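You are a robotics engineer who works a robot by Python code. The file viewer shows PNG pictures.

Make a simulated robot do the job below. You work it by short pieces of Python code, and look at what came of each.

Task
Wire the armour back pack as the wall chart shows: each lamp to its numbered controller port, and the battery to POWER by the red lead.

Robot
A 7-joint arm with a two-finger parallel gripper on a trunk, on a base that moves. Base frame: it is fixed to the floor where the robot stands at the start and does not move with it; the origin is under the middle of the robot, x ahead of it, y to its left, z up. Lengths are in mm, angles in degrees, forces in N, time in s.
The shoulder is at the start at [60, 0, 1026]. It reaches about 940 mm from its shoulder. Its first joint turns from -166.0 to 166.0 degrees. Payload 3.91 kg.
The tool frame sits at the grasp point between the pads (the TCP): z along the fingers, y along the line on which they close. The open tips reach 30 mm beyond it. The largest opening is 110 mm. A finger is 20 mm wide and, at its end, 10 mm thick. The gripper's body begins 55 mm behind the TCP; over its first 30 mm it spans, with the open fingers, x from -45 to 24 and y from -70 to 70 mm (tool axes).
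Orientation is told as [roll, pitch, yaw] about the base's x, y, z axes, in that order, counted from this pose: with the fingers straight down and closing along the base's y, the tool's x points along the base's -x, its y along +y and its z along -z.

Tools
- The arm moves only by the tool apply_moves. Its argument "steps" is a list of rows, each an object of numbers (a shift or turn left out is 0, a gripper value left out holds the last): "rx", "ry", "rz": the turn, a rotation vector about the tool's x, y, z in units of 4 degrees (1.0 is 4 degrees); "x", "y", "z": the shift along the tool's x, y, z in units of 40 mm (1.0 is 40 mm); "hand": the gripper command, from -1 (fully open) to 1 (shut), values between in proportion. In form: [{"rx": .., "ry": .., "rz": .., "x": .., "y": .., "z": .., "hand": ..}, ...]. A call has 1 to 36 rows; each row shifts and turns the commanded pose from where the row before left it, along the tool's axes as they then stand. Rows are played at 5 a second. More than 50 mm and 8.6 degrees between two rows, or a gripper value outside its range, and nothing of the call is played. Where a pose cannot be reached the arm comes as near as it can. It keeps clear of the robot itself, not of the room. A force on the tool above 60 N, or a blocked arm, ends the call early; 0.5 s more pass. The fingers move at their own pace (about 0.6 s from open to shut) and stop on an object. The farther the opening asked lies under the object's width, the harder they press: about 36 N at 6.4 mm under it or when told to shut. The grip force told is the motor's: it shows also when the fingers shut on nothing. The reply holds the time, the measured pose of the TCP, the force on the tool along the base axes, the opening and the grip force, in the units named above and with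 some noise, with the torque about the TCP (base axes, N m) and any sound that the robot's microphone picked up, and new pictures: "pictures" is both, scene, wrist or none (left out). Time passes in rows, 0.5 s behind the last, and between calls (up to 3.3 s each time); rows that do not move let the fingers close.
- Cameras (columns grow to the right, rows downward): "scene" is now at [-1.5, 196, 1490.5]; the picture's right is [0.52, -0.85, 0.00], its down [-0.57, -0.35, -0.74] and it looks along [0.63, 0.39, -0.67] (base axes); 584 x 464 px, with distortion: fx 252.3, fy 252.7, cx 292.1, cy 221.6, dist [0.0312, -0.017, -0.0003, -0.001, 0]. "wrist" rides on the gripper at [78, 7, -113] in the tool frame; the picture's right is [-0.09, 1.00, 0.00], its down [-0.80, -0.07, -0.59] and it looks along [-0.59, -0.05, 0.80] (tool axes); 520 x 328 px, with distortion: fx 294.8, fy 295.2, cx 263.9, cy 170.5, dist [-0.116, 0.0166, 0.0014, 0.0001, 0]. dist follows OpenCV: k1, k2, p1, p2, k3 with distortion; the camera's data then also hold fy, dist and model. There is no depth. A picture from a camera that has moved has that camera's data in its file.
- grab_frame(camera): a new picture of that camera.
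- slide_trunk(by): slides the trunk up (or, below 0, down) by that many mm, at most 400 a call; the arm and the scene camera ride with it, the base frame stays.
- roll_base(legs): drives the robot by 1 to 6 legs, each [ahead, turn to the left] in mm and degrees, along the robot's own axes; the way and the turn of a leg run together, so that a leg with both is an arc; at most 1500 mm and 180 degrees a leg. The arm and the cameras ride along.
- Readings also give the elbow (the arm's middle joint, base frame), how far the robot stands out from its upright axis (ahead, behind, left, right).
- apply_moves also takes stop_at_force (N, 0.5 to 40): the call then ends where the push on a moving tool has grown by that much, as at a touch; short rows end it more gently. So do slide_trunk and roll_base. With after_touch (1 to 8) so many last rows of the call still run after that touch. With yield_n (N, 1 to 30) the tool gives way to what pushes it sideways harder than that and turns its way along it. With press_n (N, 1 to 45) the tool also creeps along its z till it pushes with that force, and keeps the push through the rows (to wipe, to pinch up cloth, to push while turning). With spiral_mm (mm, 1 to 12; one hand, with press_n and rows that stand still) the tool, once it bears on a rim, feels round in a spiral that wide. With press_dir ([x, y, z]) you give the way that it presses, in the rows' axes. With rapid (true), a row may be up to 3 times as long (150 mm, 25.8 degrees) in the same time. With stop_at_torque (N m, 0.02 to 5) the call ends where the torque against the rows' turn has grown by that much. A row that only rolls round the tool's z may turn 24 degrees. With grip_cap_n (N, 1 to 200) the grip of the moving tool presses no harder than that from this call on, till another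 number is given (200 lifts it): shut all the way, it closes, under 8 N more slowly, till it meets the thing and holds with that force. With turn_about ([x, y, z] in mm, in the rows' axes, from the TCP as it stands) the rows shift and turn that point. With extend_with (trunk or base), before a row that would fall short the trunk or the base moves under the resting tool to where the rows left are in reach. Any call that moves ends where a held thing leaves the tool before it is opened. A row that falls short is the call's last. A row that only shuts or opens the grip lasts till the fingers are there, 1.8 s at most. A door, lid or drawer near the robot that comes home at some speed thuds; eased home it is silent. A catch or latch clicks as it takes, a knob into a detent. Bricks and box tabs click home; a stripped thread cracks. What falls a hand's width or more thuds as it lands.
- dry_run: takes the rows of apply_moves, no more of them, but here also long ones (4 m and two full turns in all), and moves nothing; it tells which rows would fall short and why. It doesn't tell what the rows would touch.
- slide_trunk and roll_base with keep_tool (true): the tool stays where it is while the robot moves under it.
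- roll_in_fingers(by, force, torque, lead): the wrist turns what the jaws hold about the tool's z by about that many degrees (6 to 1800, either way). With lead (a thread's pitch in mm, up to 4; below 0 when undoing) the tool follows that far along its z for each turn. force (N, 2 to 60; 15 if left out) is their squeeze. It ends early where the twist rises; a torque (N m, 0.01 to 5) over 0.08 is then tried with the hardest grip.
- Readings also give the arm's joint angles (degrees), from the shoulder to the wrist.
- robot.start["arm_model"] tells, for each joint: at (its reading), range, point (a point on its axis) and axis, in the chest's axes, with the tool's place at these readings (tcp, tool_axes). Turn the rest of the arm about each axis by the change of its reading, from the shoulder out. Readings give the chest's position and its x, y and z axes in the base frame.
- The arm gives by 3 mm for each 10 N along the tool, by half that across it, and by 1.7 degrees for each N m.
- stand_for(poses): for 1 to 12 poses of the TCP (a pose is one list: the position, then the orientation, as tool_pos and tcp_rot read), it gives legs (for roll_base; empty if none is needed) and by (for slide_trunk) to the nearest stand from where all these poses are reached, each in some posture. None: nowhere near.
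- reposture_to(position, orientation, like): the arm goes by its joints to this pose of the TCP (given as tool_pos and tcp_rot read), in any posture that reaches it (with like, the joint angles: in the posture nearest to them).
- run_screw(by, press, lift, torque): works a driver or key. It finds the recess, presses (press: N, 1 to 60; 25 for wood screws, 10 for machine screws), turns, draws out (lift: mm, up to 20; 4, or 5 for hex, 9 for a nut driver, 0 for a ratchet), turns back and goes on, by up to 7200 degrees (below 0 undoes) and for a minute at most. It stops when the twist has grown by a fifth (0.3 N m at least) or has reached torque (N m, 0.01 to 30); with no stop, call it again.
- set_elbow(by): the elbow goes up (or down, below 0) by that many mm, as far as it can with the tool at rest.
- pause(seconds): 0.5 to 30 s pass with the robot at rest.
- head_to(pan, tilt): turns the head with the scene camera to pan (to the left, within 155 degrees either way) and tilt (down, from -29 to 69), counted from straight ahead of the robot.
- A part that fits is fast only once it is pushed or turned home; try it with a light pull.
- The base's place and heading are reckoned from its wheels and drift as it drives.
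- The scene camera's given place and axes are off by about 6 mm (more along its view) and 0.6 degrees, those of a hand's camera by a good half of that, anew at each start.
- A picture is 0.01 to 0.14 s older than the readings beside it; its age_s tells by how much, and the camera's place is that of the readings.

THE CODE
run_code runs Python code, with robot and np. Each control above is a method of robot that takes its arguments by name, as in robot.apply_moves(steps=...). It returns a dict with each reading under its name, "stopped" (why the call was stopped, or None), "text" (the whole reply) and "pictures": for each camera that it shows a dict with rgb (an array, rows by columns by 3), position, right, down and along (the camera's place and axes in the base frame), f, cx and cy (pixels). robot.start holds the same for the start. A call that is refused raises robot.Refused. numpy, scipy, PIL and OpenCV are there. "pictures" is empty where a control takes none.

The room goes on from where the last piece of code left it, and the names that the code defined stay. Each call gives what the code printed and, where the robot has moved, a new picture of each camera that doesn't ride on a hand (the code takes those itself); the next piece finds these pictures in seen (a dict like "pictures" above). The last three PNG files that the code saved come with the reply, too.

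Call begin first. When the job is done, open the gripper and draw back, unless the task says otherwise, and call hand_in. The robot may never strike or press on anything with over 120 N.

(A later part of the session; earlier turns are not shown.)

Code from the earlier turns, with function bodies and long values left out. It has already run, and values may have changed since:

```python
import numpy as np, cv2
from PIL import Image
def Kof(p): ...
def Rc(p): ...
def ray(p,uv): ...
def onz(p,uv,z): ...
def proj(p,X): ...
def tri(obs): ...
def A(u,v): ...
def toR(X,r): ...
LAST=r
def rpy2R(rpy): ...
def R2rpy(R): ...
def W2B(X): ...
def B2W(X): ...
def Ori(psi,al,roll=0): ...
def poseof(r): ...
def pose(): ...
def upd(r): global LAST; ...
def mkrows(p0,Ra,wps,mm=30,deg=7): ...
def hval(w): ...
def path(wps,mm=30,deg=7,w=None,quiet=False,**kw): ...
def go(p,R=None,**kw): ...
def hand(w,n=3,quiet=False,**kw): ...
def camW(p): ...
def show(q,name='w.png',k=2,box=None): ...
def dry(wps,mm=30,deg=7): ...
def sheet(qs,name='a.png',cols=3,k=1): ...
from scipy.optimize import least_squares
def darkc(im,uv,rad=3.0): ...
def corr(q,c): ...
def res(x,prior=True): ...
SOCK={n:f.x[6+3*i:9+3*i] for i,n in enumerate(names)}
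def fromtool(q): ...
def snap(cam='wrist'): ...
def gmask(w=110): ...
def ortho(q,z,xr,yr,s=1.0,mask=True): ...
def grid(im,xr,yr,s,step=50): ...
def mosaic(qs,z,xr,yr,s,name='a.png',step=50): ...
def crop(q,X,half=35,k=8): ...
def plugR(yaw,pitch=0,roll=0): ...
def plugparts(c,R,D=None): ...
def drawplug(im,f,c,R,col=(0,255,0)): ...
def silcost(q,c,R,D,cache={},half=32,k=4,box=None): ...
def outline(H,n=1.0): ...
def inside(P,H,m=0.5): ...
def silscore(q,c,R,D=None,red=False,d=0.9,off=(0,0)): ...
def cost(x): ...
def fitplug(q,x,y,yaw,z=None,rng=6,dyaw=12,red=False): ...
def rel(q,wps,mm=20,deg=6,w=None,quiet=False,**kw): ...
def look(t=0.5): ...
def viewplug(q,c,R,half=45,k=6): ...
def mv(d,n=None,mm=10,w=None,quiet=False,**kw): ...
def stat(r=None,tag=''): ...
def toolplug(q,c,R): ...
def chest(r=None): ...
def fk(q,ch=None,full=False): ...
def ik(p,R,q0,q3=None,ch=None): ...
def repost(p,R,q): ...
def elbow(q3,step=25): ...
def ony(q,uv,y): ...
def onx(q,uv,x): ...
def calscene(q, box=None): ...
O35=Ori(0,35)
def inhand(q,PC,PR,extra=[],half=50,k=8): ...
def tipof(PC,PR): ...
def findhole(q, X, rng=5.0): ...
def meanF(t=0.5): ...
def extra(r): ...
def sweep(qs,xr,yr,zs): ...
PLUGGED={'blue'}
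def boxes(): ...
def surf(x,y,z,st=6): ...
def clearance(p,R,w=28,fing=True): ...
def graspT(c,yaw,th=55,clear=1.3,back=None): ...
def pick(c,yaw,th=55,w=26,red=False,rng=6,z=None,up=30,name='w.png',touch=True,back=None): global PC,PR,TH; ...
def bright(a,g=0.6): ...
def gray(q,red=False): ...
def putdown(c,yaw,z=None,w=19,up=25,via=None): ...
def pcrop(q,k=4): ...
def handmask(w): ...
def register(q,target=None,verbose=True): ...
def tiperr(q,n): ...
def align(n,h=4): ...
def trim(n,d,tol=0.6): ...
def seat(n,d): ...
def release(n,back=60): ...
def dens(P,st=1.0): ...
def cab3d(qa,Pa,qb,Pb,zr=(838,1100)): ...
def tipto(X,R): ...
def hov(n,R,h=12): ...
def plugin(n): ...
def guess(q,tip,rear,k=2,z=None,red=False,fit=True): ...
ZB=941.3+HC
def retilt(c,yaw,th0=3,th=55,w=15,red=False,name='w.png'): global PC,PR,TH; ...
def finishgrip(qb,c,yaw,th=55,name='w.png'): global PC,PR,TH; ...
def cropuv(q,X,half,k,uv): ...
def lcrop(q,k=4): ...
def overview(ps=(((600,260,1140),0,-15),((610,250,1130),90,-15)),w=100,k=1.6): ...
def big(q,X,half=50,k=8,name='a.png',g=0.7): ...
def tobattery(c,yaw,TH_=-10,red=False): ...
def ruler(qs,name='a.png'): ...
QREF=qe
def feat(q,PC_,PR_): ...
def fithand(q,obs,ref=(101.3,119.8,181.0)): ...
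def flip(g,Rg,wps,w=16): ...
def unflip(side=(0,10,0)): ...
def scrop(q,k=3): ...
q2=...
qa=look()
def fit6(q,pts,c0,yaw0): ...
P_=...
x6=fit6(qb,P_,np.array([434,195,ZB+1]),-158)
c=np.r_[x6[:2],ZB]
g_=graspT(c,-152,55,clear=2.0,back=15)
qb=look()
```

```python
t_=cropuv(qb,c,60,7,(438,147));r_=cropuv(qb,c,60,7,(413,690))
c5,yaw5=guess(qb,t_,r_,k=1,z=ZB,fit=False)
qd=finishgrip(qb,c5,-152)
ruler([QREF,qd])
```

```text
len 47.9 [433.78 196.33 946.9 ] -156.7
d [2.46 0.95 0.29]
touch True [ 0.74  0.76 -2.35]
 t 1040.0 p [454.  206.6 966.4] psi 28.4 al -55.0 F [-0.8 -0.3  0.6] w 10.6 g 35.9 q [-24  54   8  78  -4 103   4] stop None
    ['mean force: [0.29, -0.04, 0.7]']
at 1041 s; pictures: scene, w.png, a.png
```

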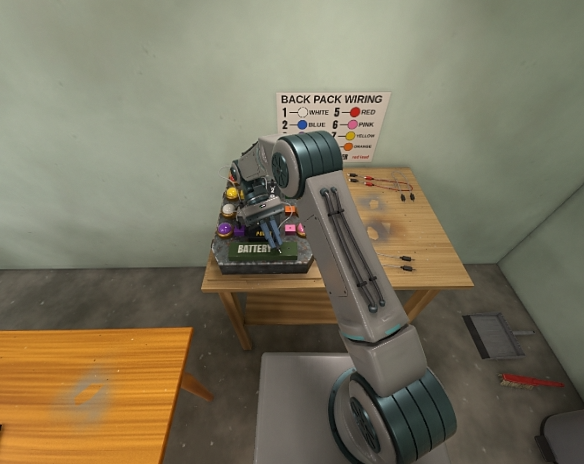

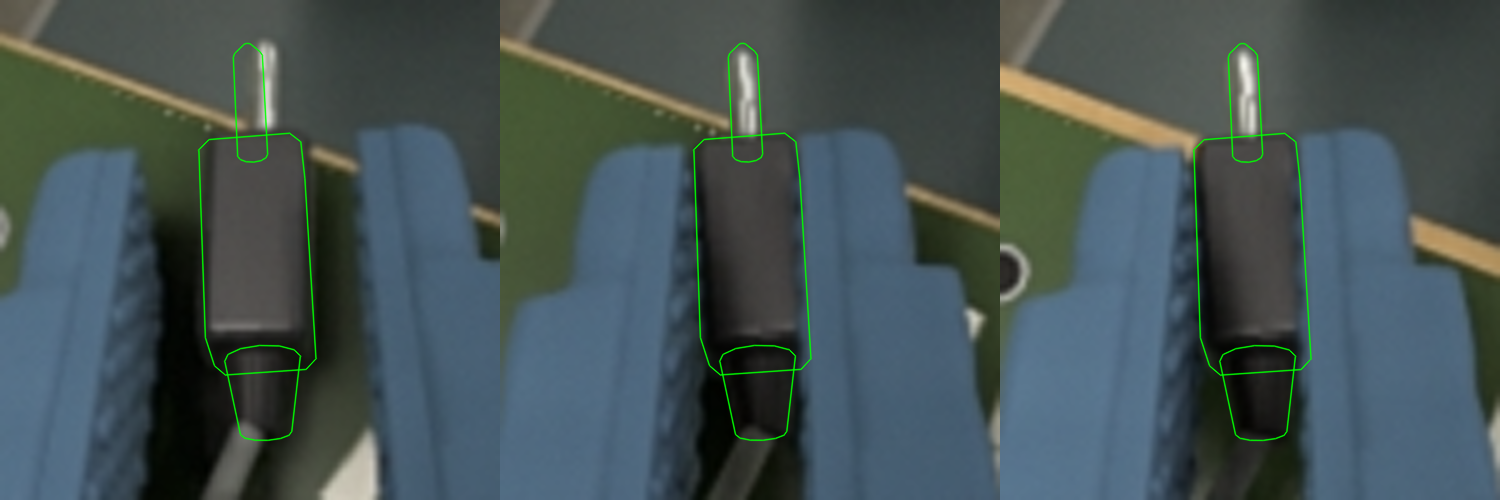

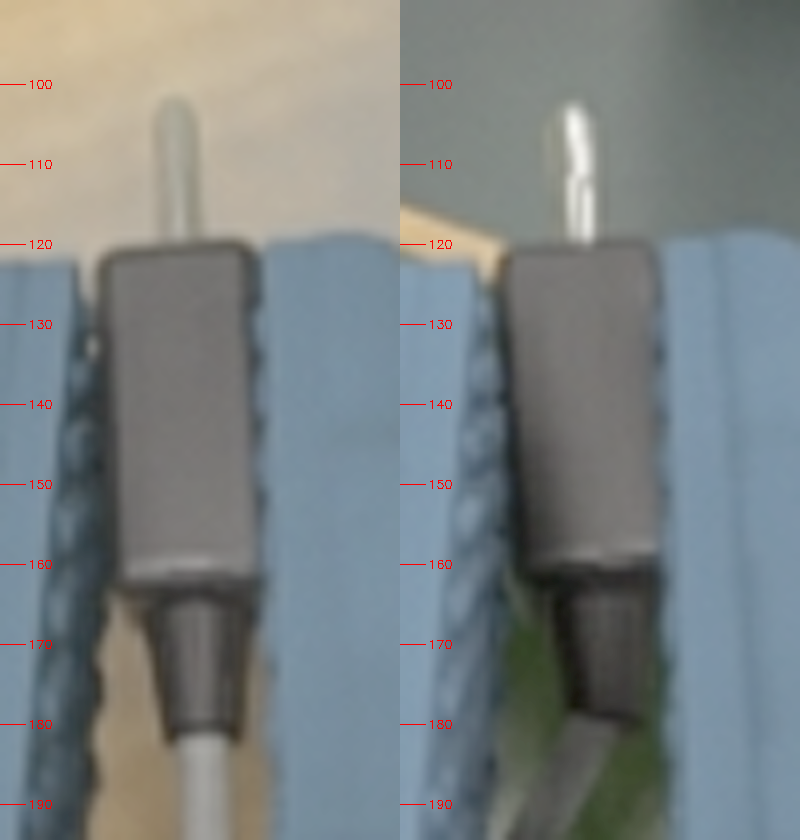

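```python
PC,PR=fithand(qd,(102.0,119.8,179.7))
def insR(psi):
    d=PR[:,0];return Ori(psi,np.degrees(np.arctan2(d[0],d[2])))
Ri=insR(20);tgt=hov('red',Ri);print(clearance(hov('red',Ri,-15),Ri,18))
wp=[((465,210,1060),Ori(35,-40)),((490,250,1170),Ori(45,0)),((560,380,1190),Ori(50,30)),((680,450,1150),Ori(45,35)),((760,420,1090),Ori(35,35)),(tgt+[10,25,35],Ri),(tgt,Ri)]
print(dry(wp));print([round(np.linalg.norm(p_+R_@(PC-PR[:,0]*21)-SOCK['p5']-[0,0,34])) for p_,R_ in wp])
r=path(wp,mm=15,stop_at_force=3.5)
w2=look();show(w2,'a.png',1.6)
```

```text
hand [ 0.32  2.43 -0.19] [ 0.22 -0.65  0.39  0.61 -0.27]
{'body': 24.7, 'side': 65.7, 'flange': 55.1, 'wrist': 93.2, 'cam': 22.0, 'fing': 4.2}
every row is in reach
[165, 211, 252, 278, 261, 203, 177]
 t 1071.8 p [ 756.2  315.1 1001.6] psi 19.9 al 32.8 F [-0.4 -0.2 -0.2] w 10.6 g 36.2 q [-25  53   1  64  -7  31  10] stop None
at 1072 s; pictures: scene, a.png
```

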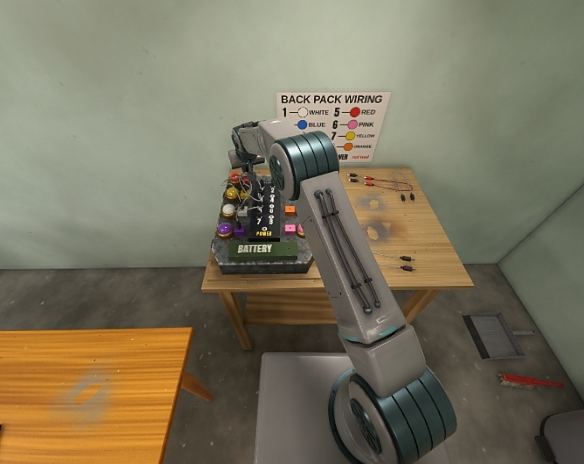

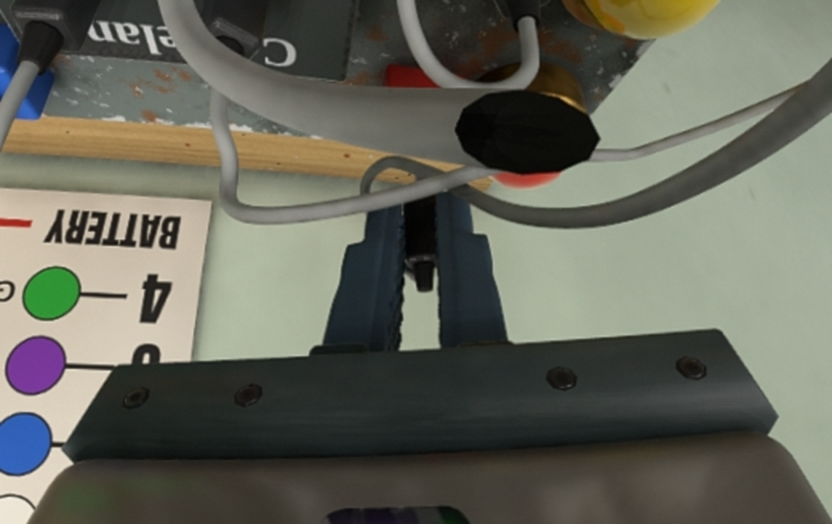

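```python
r=path([(tgt+[10,25,35],Ri),((765,390,1090),Ori(25,35)),((750,340,1190),Ori(15,35))],mm=10,stop_at_force=3);w1=look();s1=snap('scene')
if not r['stopped']:
    wp=[((790,270,1200),Ori(10,45)),((850,250,1110),Ori(15,50))]
    print(dry(wp));print([round(np.linalg.norm(p_+R_@(PC-PR[:,0]*21)-SOCK['p5']-[0,0,34])) for p_,R_ in wp])
    r=path(wp,mm=10,stop_at_force=3);w2=look();s2=snap('scene')
    sheet([w1,w2],'w.png',cols=2,k=1.4);sheet([lcrop(s1),lcrop(s2)],cols=2)
```

```text
t 1082.0 p [ 752.5  339.8 1188.8] psi 15.3 al 34.7 F [-0.6  0.7 -0.3] w 10.6 g 35.9 q [-28  48  -1  42  -8  56  15] stop None
every row is in reach
[298, 290]
 t 1090.7 p [ 848.4  249.7 1110.7] psi 14.9 al 50.1 F [-1.   0.3 -0.8] w 10.6 g 36.0 q [-18  52   1  53  -8  25   9] stop None
at 1091 s; pictures: scene, w.png, a.png
```

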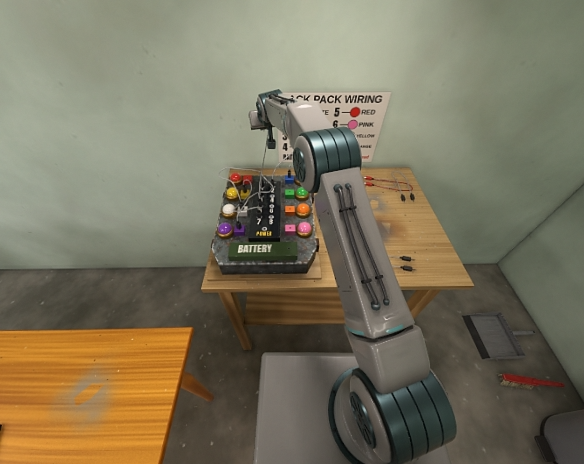

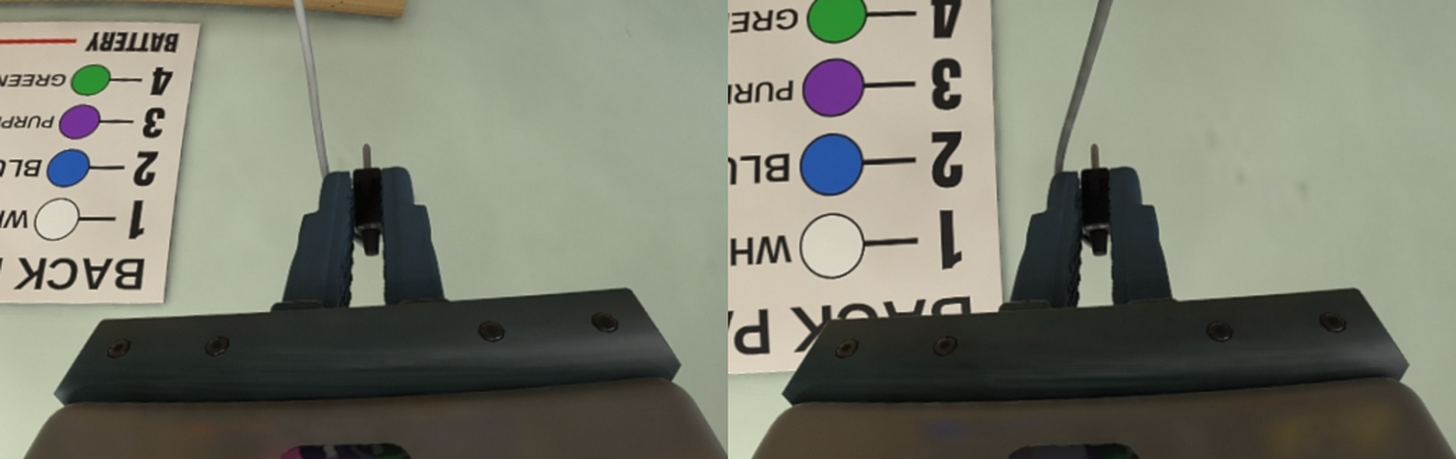

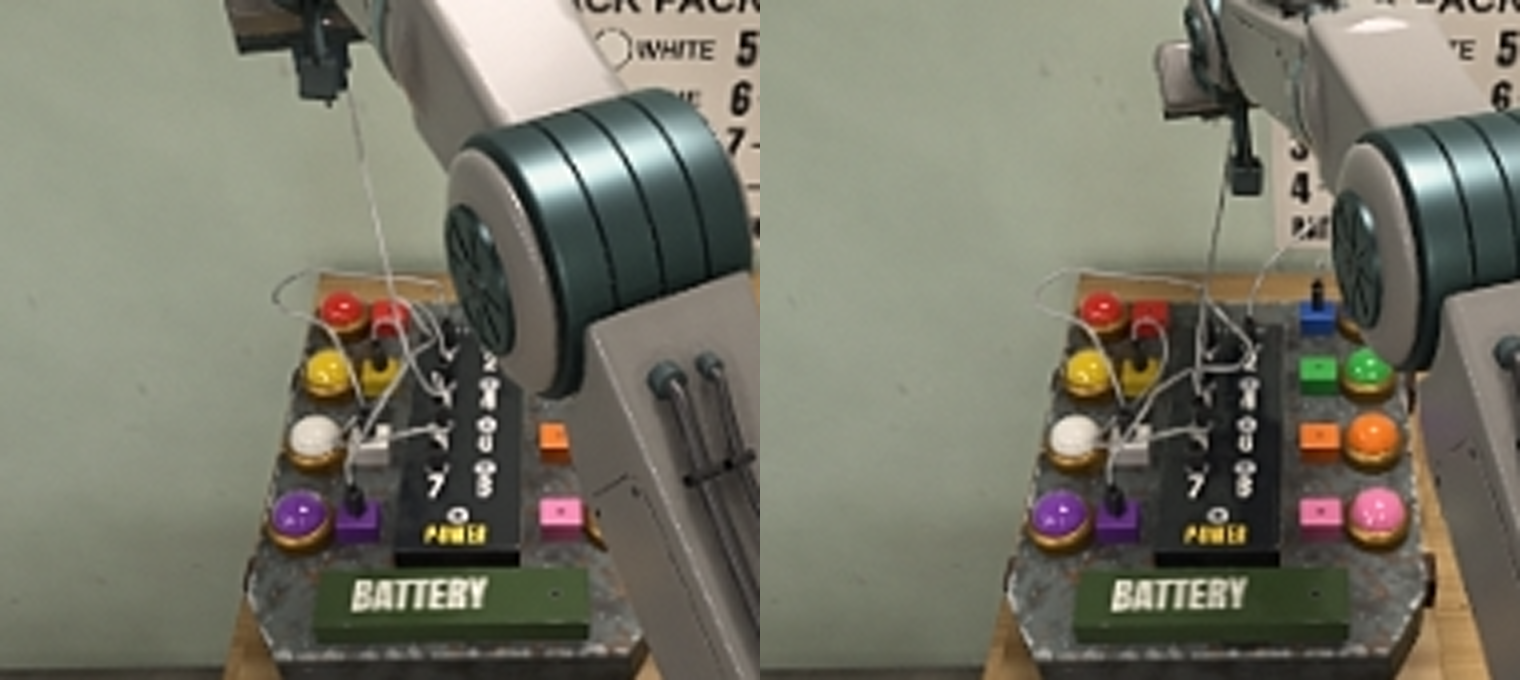

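```python
Ri=insR(8);tgt=hov('red',Ri)
wp=[((830,250,1050),Ori(10,40)),((800,280,1030),Ri),(tgt+[5,0,15],Ri)]
print([clearance(np.array(p_),R_,11) for p_,R_ in wp])
r=path(wp,mm=10,stop_at_force=3);w1=look();s1=snap('scene')
r=path([(tgt,Ri)],mm=5,stop_at_force=3);w2=look()
sheet([w1,w2],'w.png',cols=2,k=1.5)
```

```text
[{'body': 104.2, 'side': 146.4, 'flange': 120.5, 'wrist': 153.1, 'cam': 81.5, 'fing': 95.9}, {'body': 87.9, 'side': 129.2, 'flange': 112.0, 'wrist': 150.3, 'cam': 79.6, 'fing': 64.7}, {'body': 66.6, 'side': 102.0, 'flange': 96.5, 'wrist': 135.3, 'cam': 67.6, 'fing': 31.8}]
 t 1098.6 p [ 762.2  322.7 1013.9] psi 7.9 al 32.4 F [ 0.6 -0.6 -0.8] w 10.6 g 36.2 q [-31  54  -7  58  -9  38  26] stop None
 t 1100.4 p [758.4 323.5 997.8] psi 8.0 al 32.6 F [ 0.1  0.8 -0.2] w 10.6 g 35.9 q [-31  55  -7  60  -9  35  27] stop None
at 1101 s; pictures: scene, w.png
```

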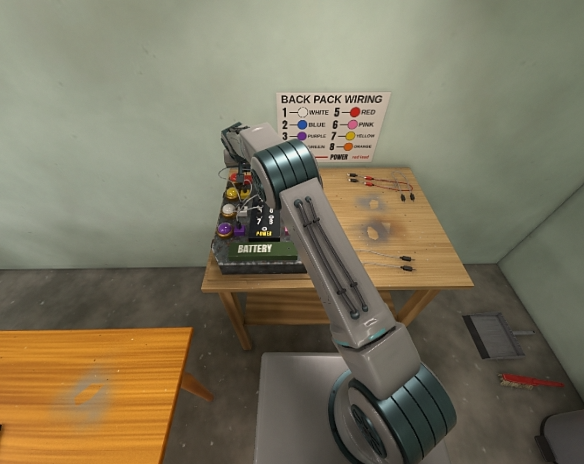

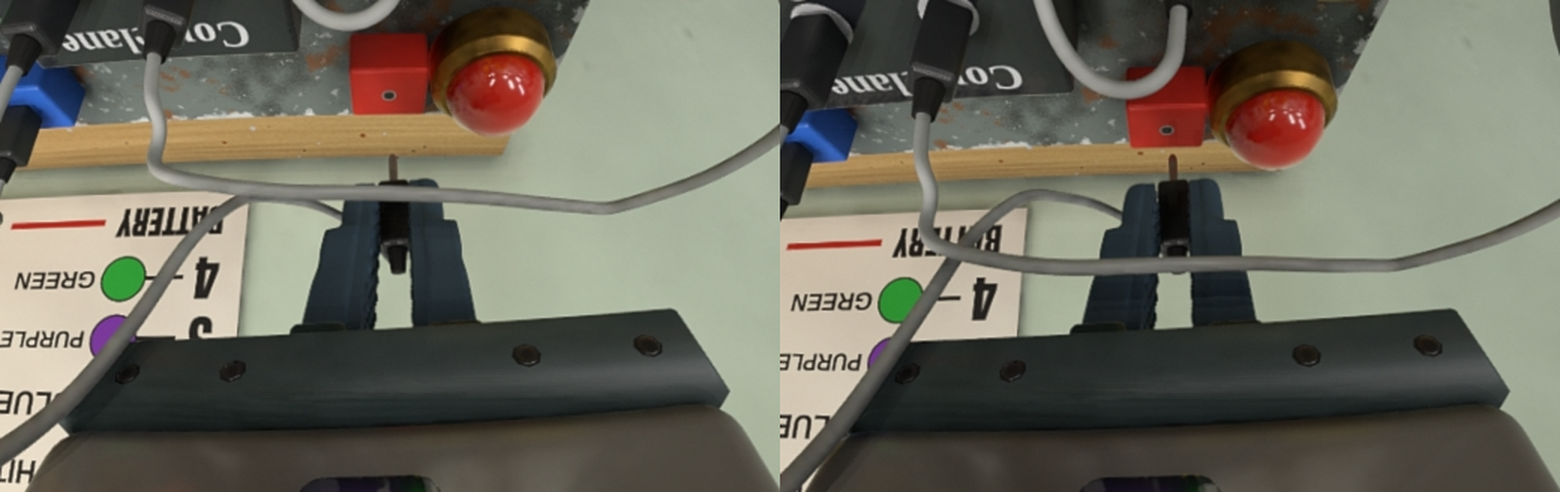

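```python
ok=plugin('red');print(ok)
if ok:
    PLUGGED.add('red');hand(18,quiet=True)
    r=mv(-pose()[1][:,2]*25+[0,0,25],mm=8,stop_at_force=3.5);q1=look()
    if not r['stopped']: r=mv([0,0,110],mm=10,stop_at_force=3.5);q2=look()
    sheet([q1,q2],'a.png',cols=2,k=1.3)
```

```text
reg [-1.42  1.05 -1.78  0.02  0.04  0.01] {'red': 0.0}
err [ -1.69  -2.01 -10.61]
reg [-0.5   1.29 -0.56  0.02  0.01  0.01] {'red': 0.0}
err [ 0.46  0.41 -4.27]
 t 1105.7 p [756.5 321.5 985.6] psi 7.9 al 32.8 F [-0.4 -0.1  0.8] w 10.6 g 36.1 q [-32  55  -8  62  -9  33  27] stop stopped in row 7: the force on the tool changed by as much as was asked; the commanded pose now lies on the row's line, as far along as the tool got
first True [0.4  0.03 0.61] depth 1.8
8 ['heard: snap'] [0.15 0.25 9.27]
[(2.1, 1.8), (2.1, 5.0), (5.3, 3.3), (8.0, 3.5), (9.6, 4.7), (10.9, 6.8), (10.7, 9.3), (10.9, 10.9), (13.6, 9.3), (15.3, 9.5), (15.3, 9.7), (15.4, 12.5), (15.5, 15.5), (15.5, 16.8)] [-2.23 -0.43 16.8 ]
pull [-0.07 -1.96 -1.87] depth 15.0
True
 t 1126.7 p [ 746.6  320.8 1016.9] psi 7.8 al 32.9 F [ 0.3 -0.3  1. ] w 17.7 g 0.0 q [-32  51  -8  64  -9  34  27] stop None
 t 1132.1 p [ 744.9  319.2 1128.3] psi 7.8 al 32.9 F [0.1 0.2 0.2] w 17.7 g 0.2 q [-31  46  -6  54  -8  49  24] stop None
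at 1133 s; pictures: scene, w.png, a.png
```

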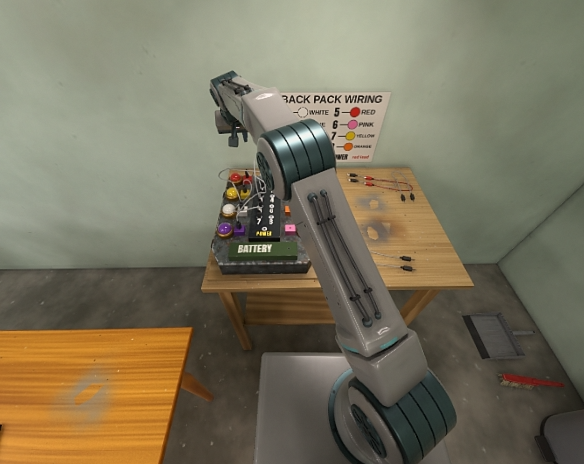

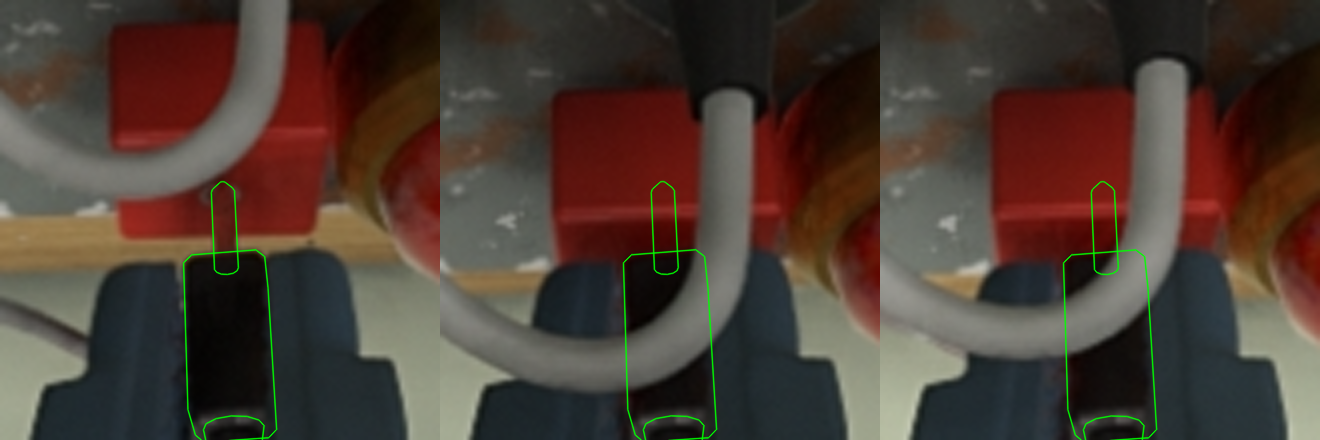

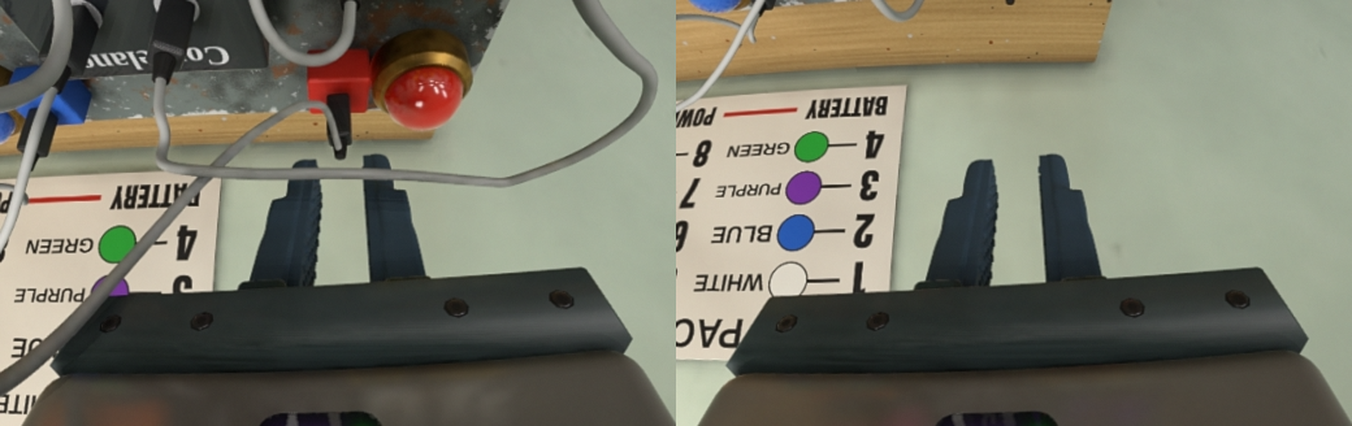

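```python
r=mv([-40,-20,70],mm=12,stop_at_force=3.5)
qa,qb=overview((((610,200,1200),0,-15),((620,190,1190),90,-15)))
```

```text
t 1136.4 p [ 706.3  299.9 1197.4] psi 7.8 al 32.9 F [-0.2  0.3  0.3] w 17.7 g 0.2 q [-31  36  -6  61  -8  52  23] stop None
at 1142 s; pictures: scene, w.png
```

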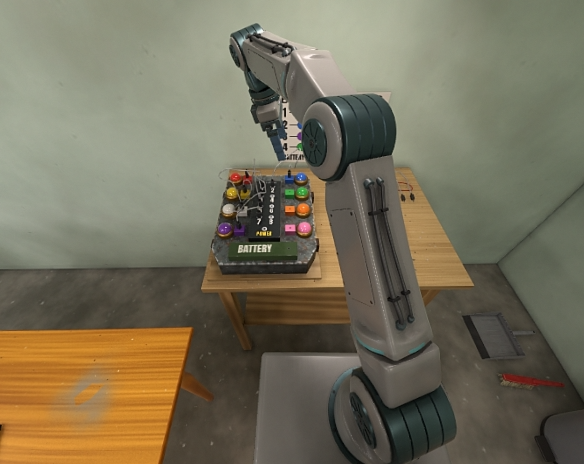

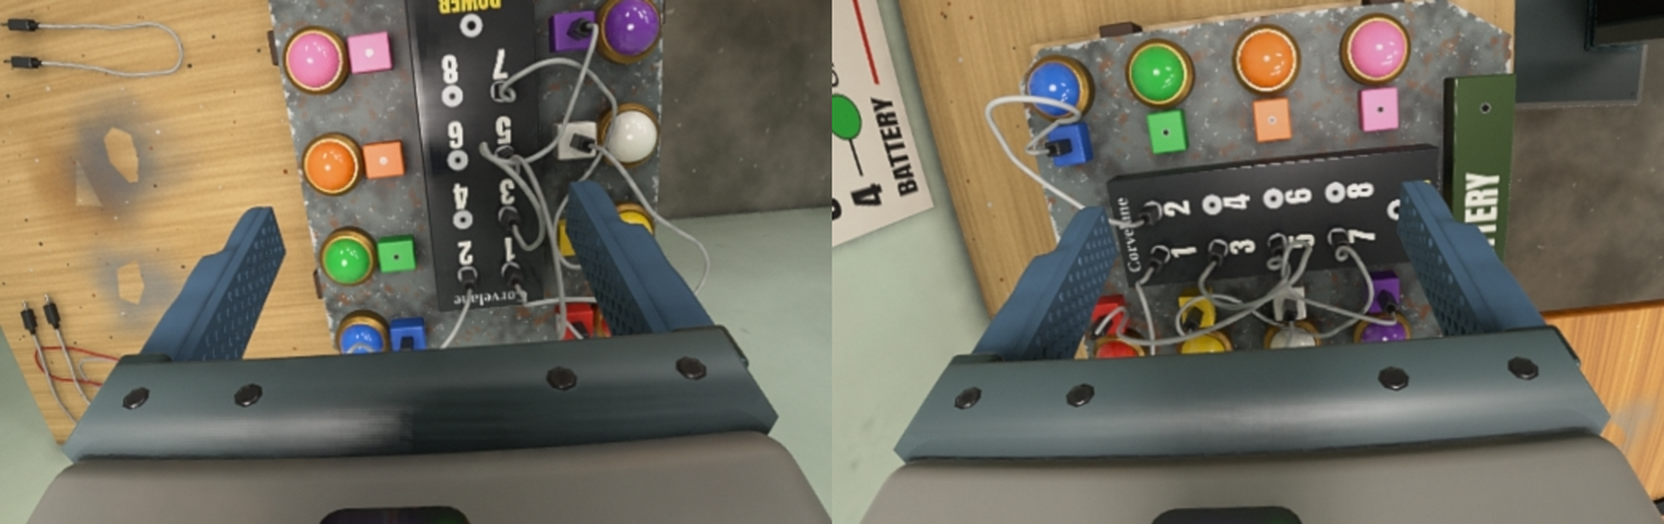

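```python
print(clearance(*graspT((475,-225,843.3),-100,55)))
wp=[((560,0,1190),Ori(85,-20)),((490,-170,1010),Ori(80,-48))];print(dry(wp))
r=path(wp,mm=25,w=40)
q=look();c,yaw,sc=fitplug(q,475,-225,-100,rng=9);print(c,yaw,sc,B2W(LAST['elbow']))
qd=pick(c,yaw,th=55,w=24)
wp=[((490,-190,980),Ori(78,-45)),((530,-150,1060),Ori(60,-5)),((580,-100,1100),Ori(30,25)),((620,-20,1100),Ori(10,35))]
r=path(wp,mm=20,deg=6)
s1=snap('scene');w1=snap()
Image.fromarray(scrop(s1,3)).save('a.png');show(w1,'b.png',1.3)
```

```text
{'body': 39.2, 'side': 22.0, 'flange': 51.9, 'wrist': 62.2, 'cam': 135.6, 'fing': 99.0}
every row is in reach
 t 1146.9 p [ 489.4 -170.2 1011.2] psi 80.1 al -47.9 F [ 0.5 -0.3 -0.5] w 40.0 g 0.1 q [ -4  29  -8 114 -54  58 -45] stop None
[ 474.44 -223.37  843.3 ] -102.88385697790731 42.68738499357096 [ 276.3   10.6 1404.6]
clear {'body': 39.2, 'side': 22.0, 'flange': 51.9, 'wrist': 59.3, 'cam': 135.6, 'fing': 99.0}
fit [ 474.67 -223.59  843.3 ] -101.9 46
fit [ 473.56 -225.32  843.3 ] -102.2 46
touch True [1.03 0.36 1.35]
 t 1155.9 p [ 478.  -204.2  865.4] psi 77.9 al -55.3 F [0.5 1.1 0.8] w 11.0 g 36.2 q [ -6  51 -14 113 -64  50 -24] stop None
    ['mean force: [-0.04, -0.18, -0.23]']
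 t 1163.1 p [ 620.6  -18.4 1102.8] psi 10.3 al 35.1 F [-0.2 -0.7 -0.1] w 11.0 g 36.5 q [ 10  16   6 110  20  21 -32] stop None
at 1163 s; pictures: scene, w.png, a.png, b.png
```

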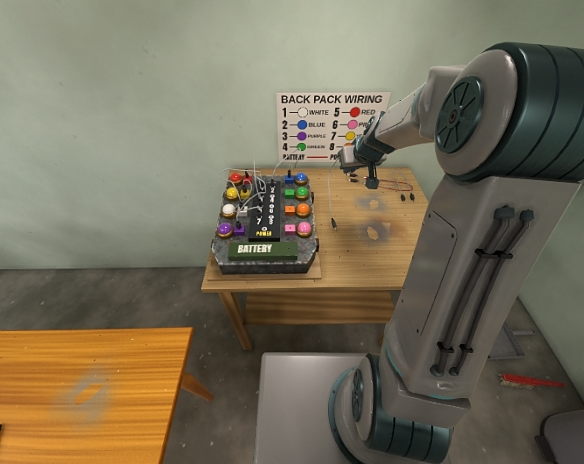

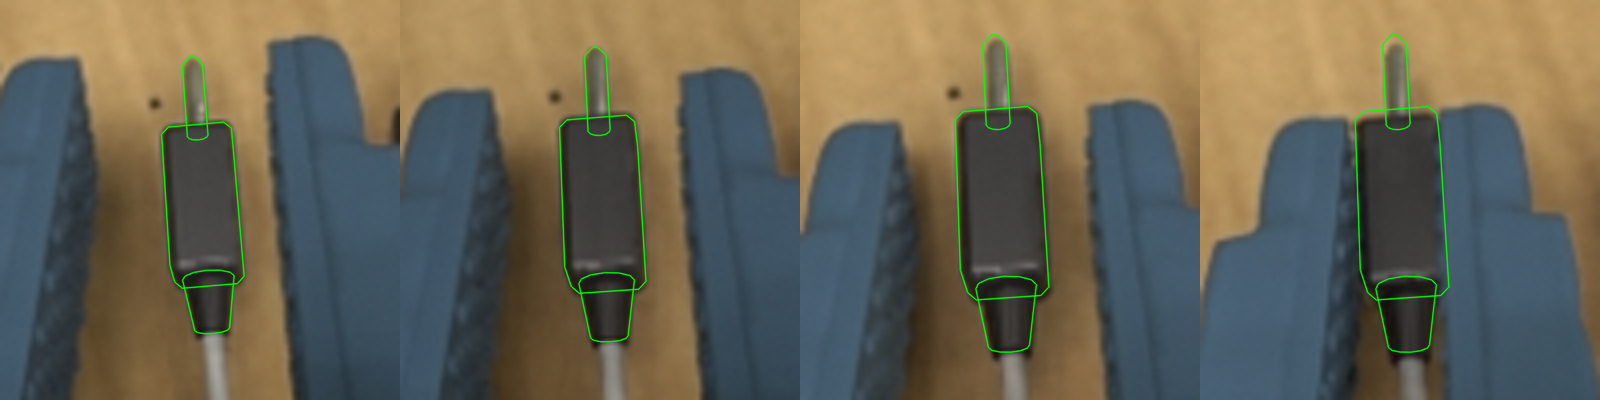

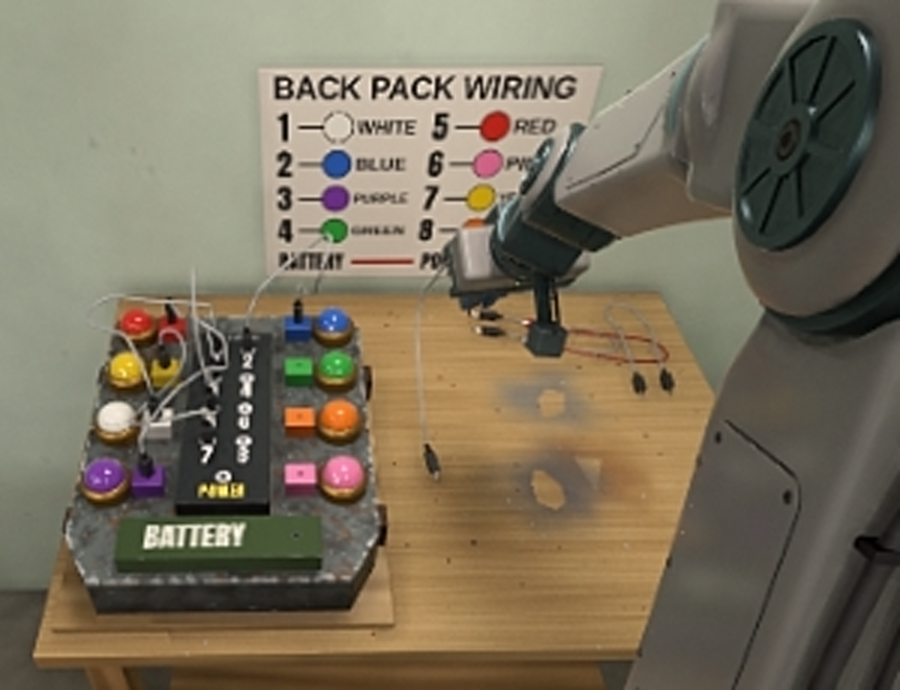

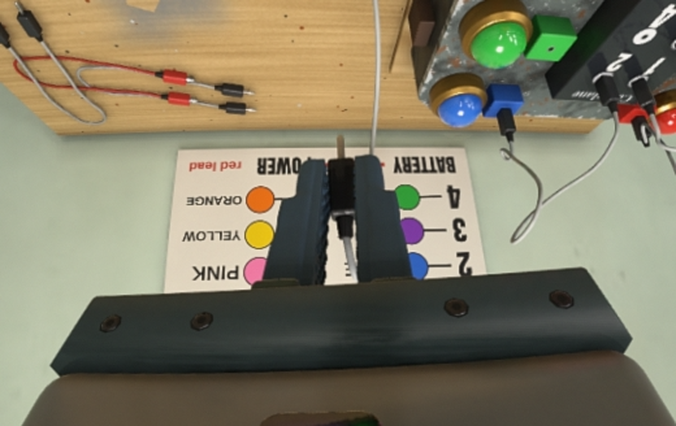

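```python
PC=PC-PR[:,0]*1.0
r=path([((640,-30,1200),O35),((775,-50,1215),O35)],mm=15,quiet=True);upd(robot.pause(seconds=1.5));s1=snap('scene')
r=path([((775,-50,1175),O35),((700,-50,1090),O35),((560,-50,1010),Ori(0,25)),((470,-50,970),Ori(0,15))],mm=12)
s2=snap('scene');w1=snap()
sheet([scrop(s1,2.7),scrop(s2,2.7)],cols=2);show(w1,'b.png',1.3)
```

```text
t 1177.5 p [471.3 -51.6 969.5] psi -0.0 al 14.9 F [-0.4 -0.2 -0.7] w 11.0 g 36.0 q [  7  17  -1 132   8  17 -16] stop None
at 1178 s; pictures: scene, a.png, b.png
```

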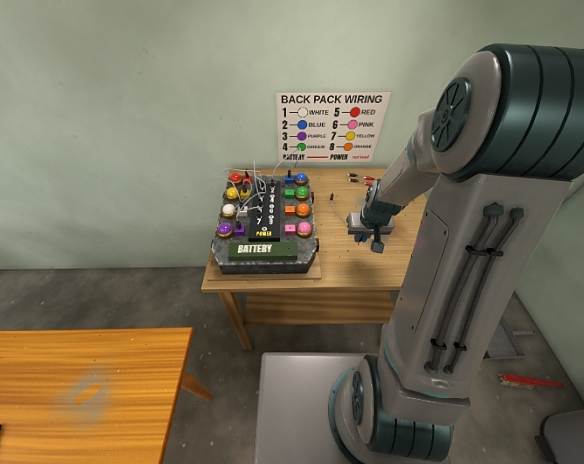

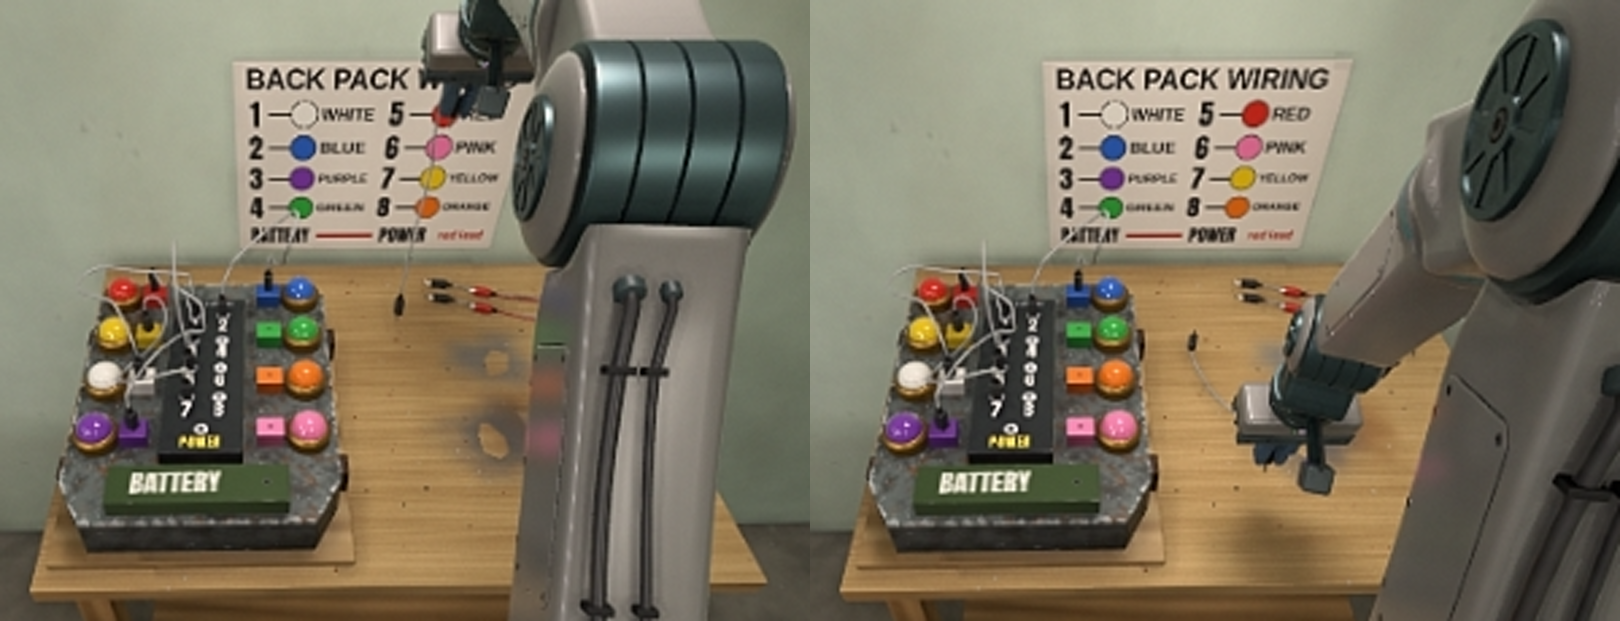

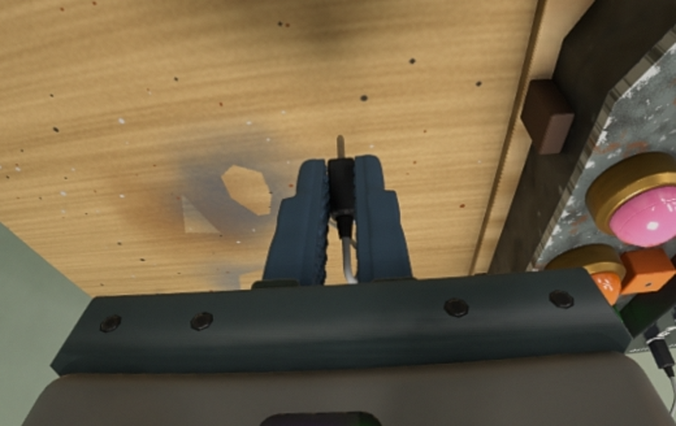

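```python
r=path([((480,-170,970),Ori(5,15)),((455,-185,970),Ori(5,15))],mm=12,quiet=True);s1=snap('scene')
Ri=Ori(0,35);tgt=hov('green',Ri);print(clearance(hov('green',Ri,-15),Ri,18))
r=path([((500,-40,1020),Ori(0,15)),((520,110,1050),Ori(0,25)),((610,160,1040),Ri),(tgt+[0,0,20],Ri),(tgt,Ri)],mm=14)
s2=snap('scene');w1=look()
sheet([scrop(s1,2.7),scrop(s2,2.7)],cols=2);show(w1,'b.png',1.6)
```

```text
{'body': 31.3, 'side': 71.2, 'flange': 71.0, 'wrist': 92.8, 'cam': 43.4, 'fing': 2.4}
 t 1189.7 p [675.1 164.3 996.3] psi 0.0 al 35.2 F [-0.1 -0.4 -0.1] w 11.0 g 35.7 q [-26  35 -10 100 -24  13  41] stop None
at 1190 s; pictures: scene, a.png, b.png
```

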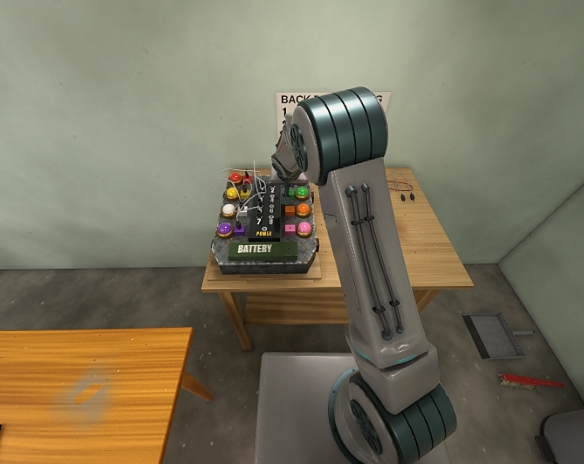

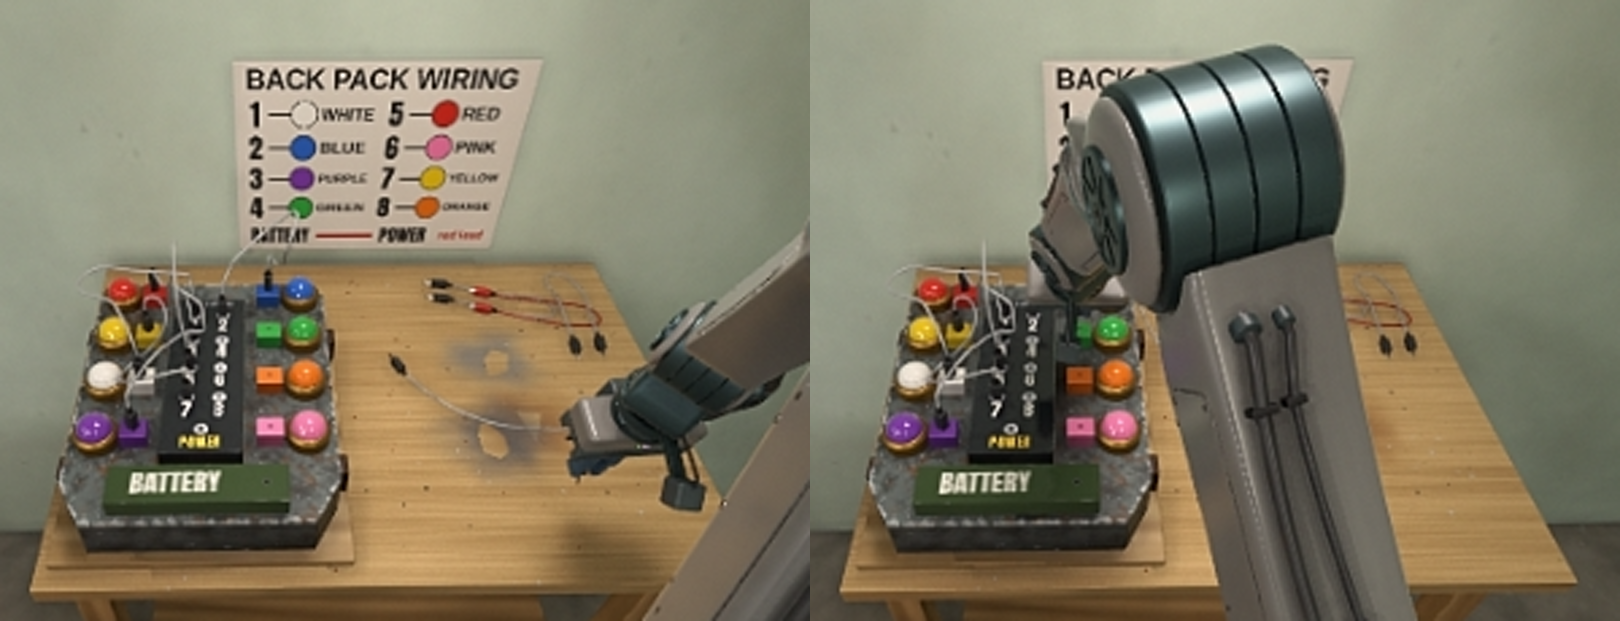

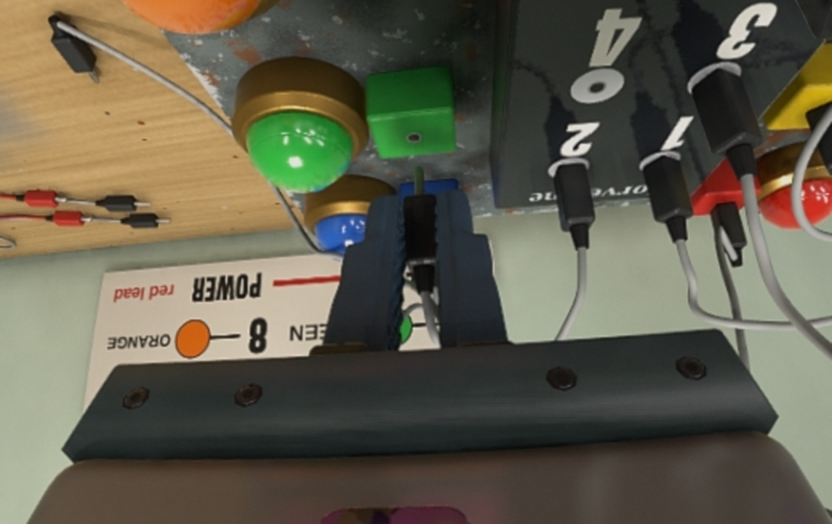

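```python
ok=plugin('green');print(ok)
if ok:
    release('green');stat()
    r=path([((640,40,1130),Ori(60,10)),((660,-40,1100),Ori(130,-20)),((680,-40,1000),Ori(180,-40))],w=40,mm=20);qa=look();show(qa,'a.png',2)
```

```text
reg [-1.61 -1.4  -0.19 -0.06  0.02 -0.  ] {'green': 0.1, 'p4': 0.1}
err [  0.71  -1.27 -13.07]
reg [-2.36  1.14 -0.43 -0.01  0.03  0.01] {'green': 0.1, 'p4': 0.2}
err [ 0.4  -0.53 -3.52]
 t 1194.6 p [675.7 163.5 981.7] psi -0.1 al 35.0 F [-0.6 -0.  -1.2] w 11.0 g 35.5 q [-27  37 -11 100 -24  11  42] stop stopped in row 6: the force on the tool changed by as much as was asked; the commanded pose now lies on the row's line, as far along as the tool got
first True [-0.68 -0.87 -0.4 ] depth 2.2
8 ['heard: snap'] [-0.34 -0.36  8.98]
[(3.6, 1.8), (4.6, 3.7), (6.4, 2.5), (8.0, 4.4), (9.5, 7.3), (8.7, 9.6), (10.3, 10.9), (12.5, 8.7), (13.9, 9.0), (14.1, 11.0), (14.2, 12.7), (14.2, 14.6), (14.2, 16.2)] [-1.17  0.04 16.16]
pull [ 0.05  0.76 -2.45] depth 13.9
True
 t 1215.5 p [ 639.8  162.3 1070.3] psi 0.1 al 35.0 F [ 1.1 -0.2  0.8] w 17.5 g 0.1 q [-27  25  -9 104 -22  20  38] stop None
 t 1221.8 p [681.2 -38.3 996.3] psi -179.9 al -39.9 F [ 0.3 -0.4  0.5] w 39.7 g 0.2 q [  16   33   16  107  -80    4 -108] stop None
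at 1222 s; pictures: scene, w.png, a.png
```

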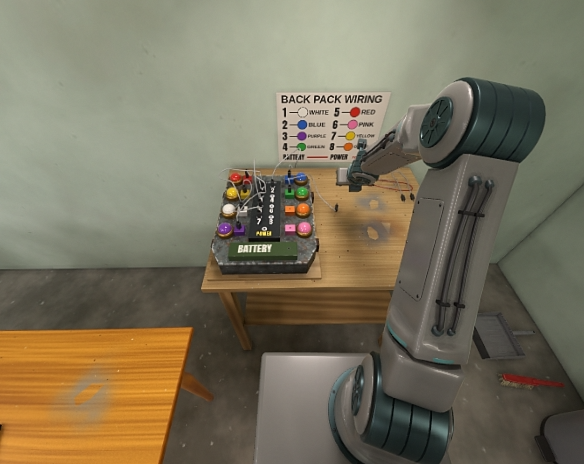

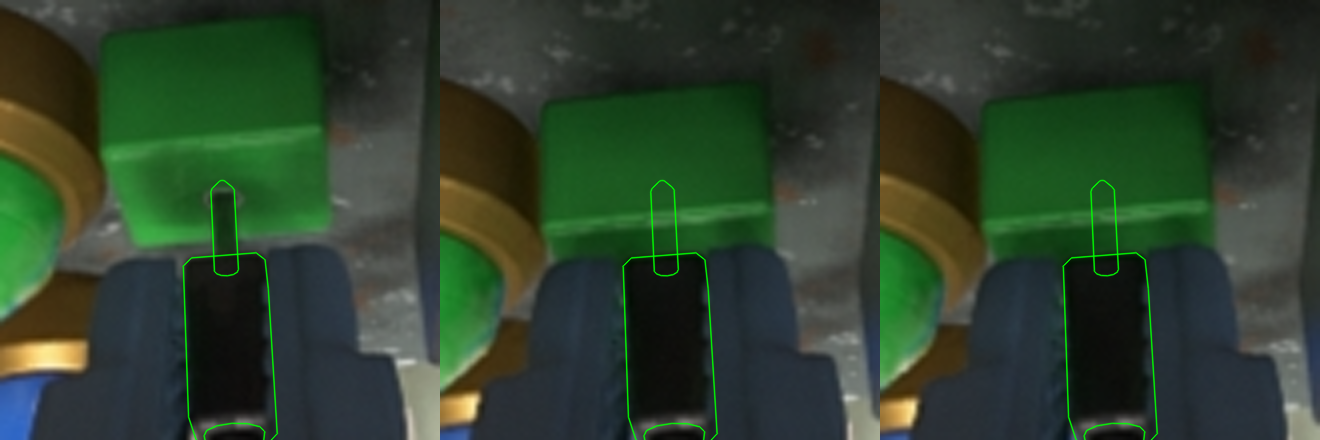

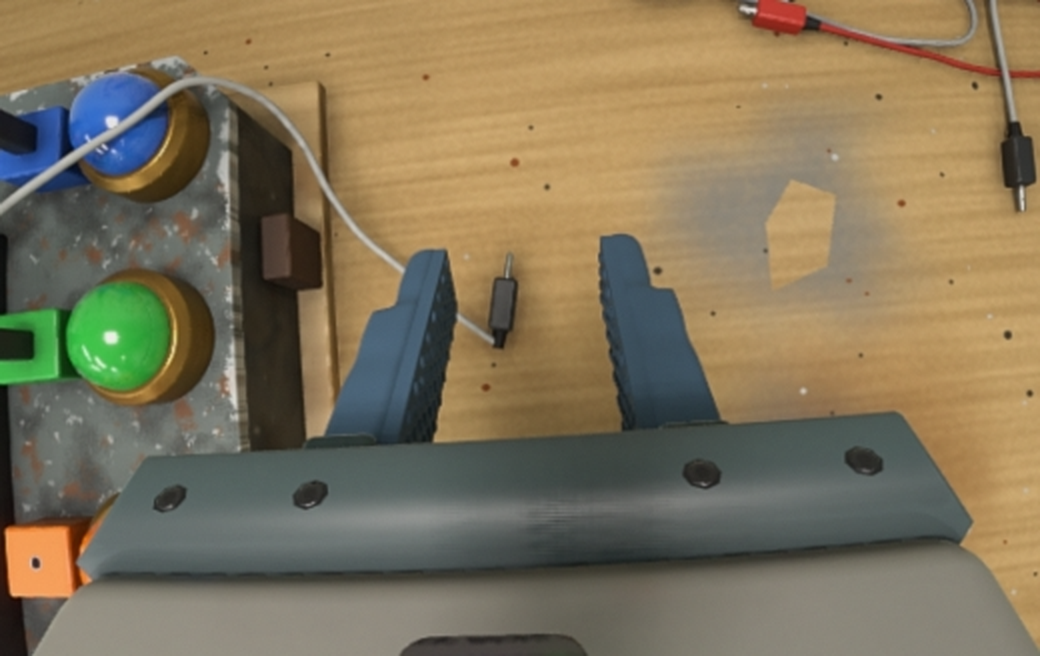

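```python
c,yaw=guess(qa,(510,254),(499,347))
qd=pick(c,yaw,th=55,w=18)
ruler([QREF,qd])
```

```text
len 47.2 [709.26 -19.63 843.3 ] -10.2
[710.43 -19.28 843.3 ] -10.1 48
clear {'body': 13.3, 'side': 22.0, 'flange': 31.4, 'wrist': 12.2, 'cam': 96.3, 'fing': 58.9}
fit [709.78 -20.33 843.3 ] -10.5 43
fit [710.59 -19.79 843.3 ] -10.6 40
touch True [-0.58 -2.81  0.65]
 t 1231.2 p [687.7 -15.9 865.7] psi 169.7 al -55.3 F [0.1 0.1 0.9] w 10.5 g 36.0 q [  31   62   42  111 -152   51  -49] stop None
    ['mean force: [-0.26, -0.03, 0.04]']
at 1233 s; pictures: scene, w.png, a.png
```

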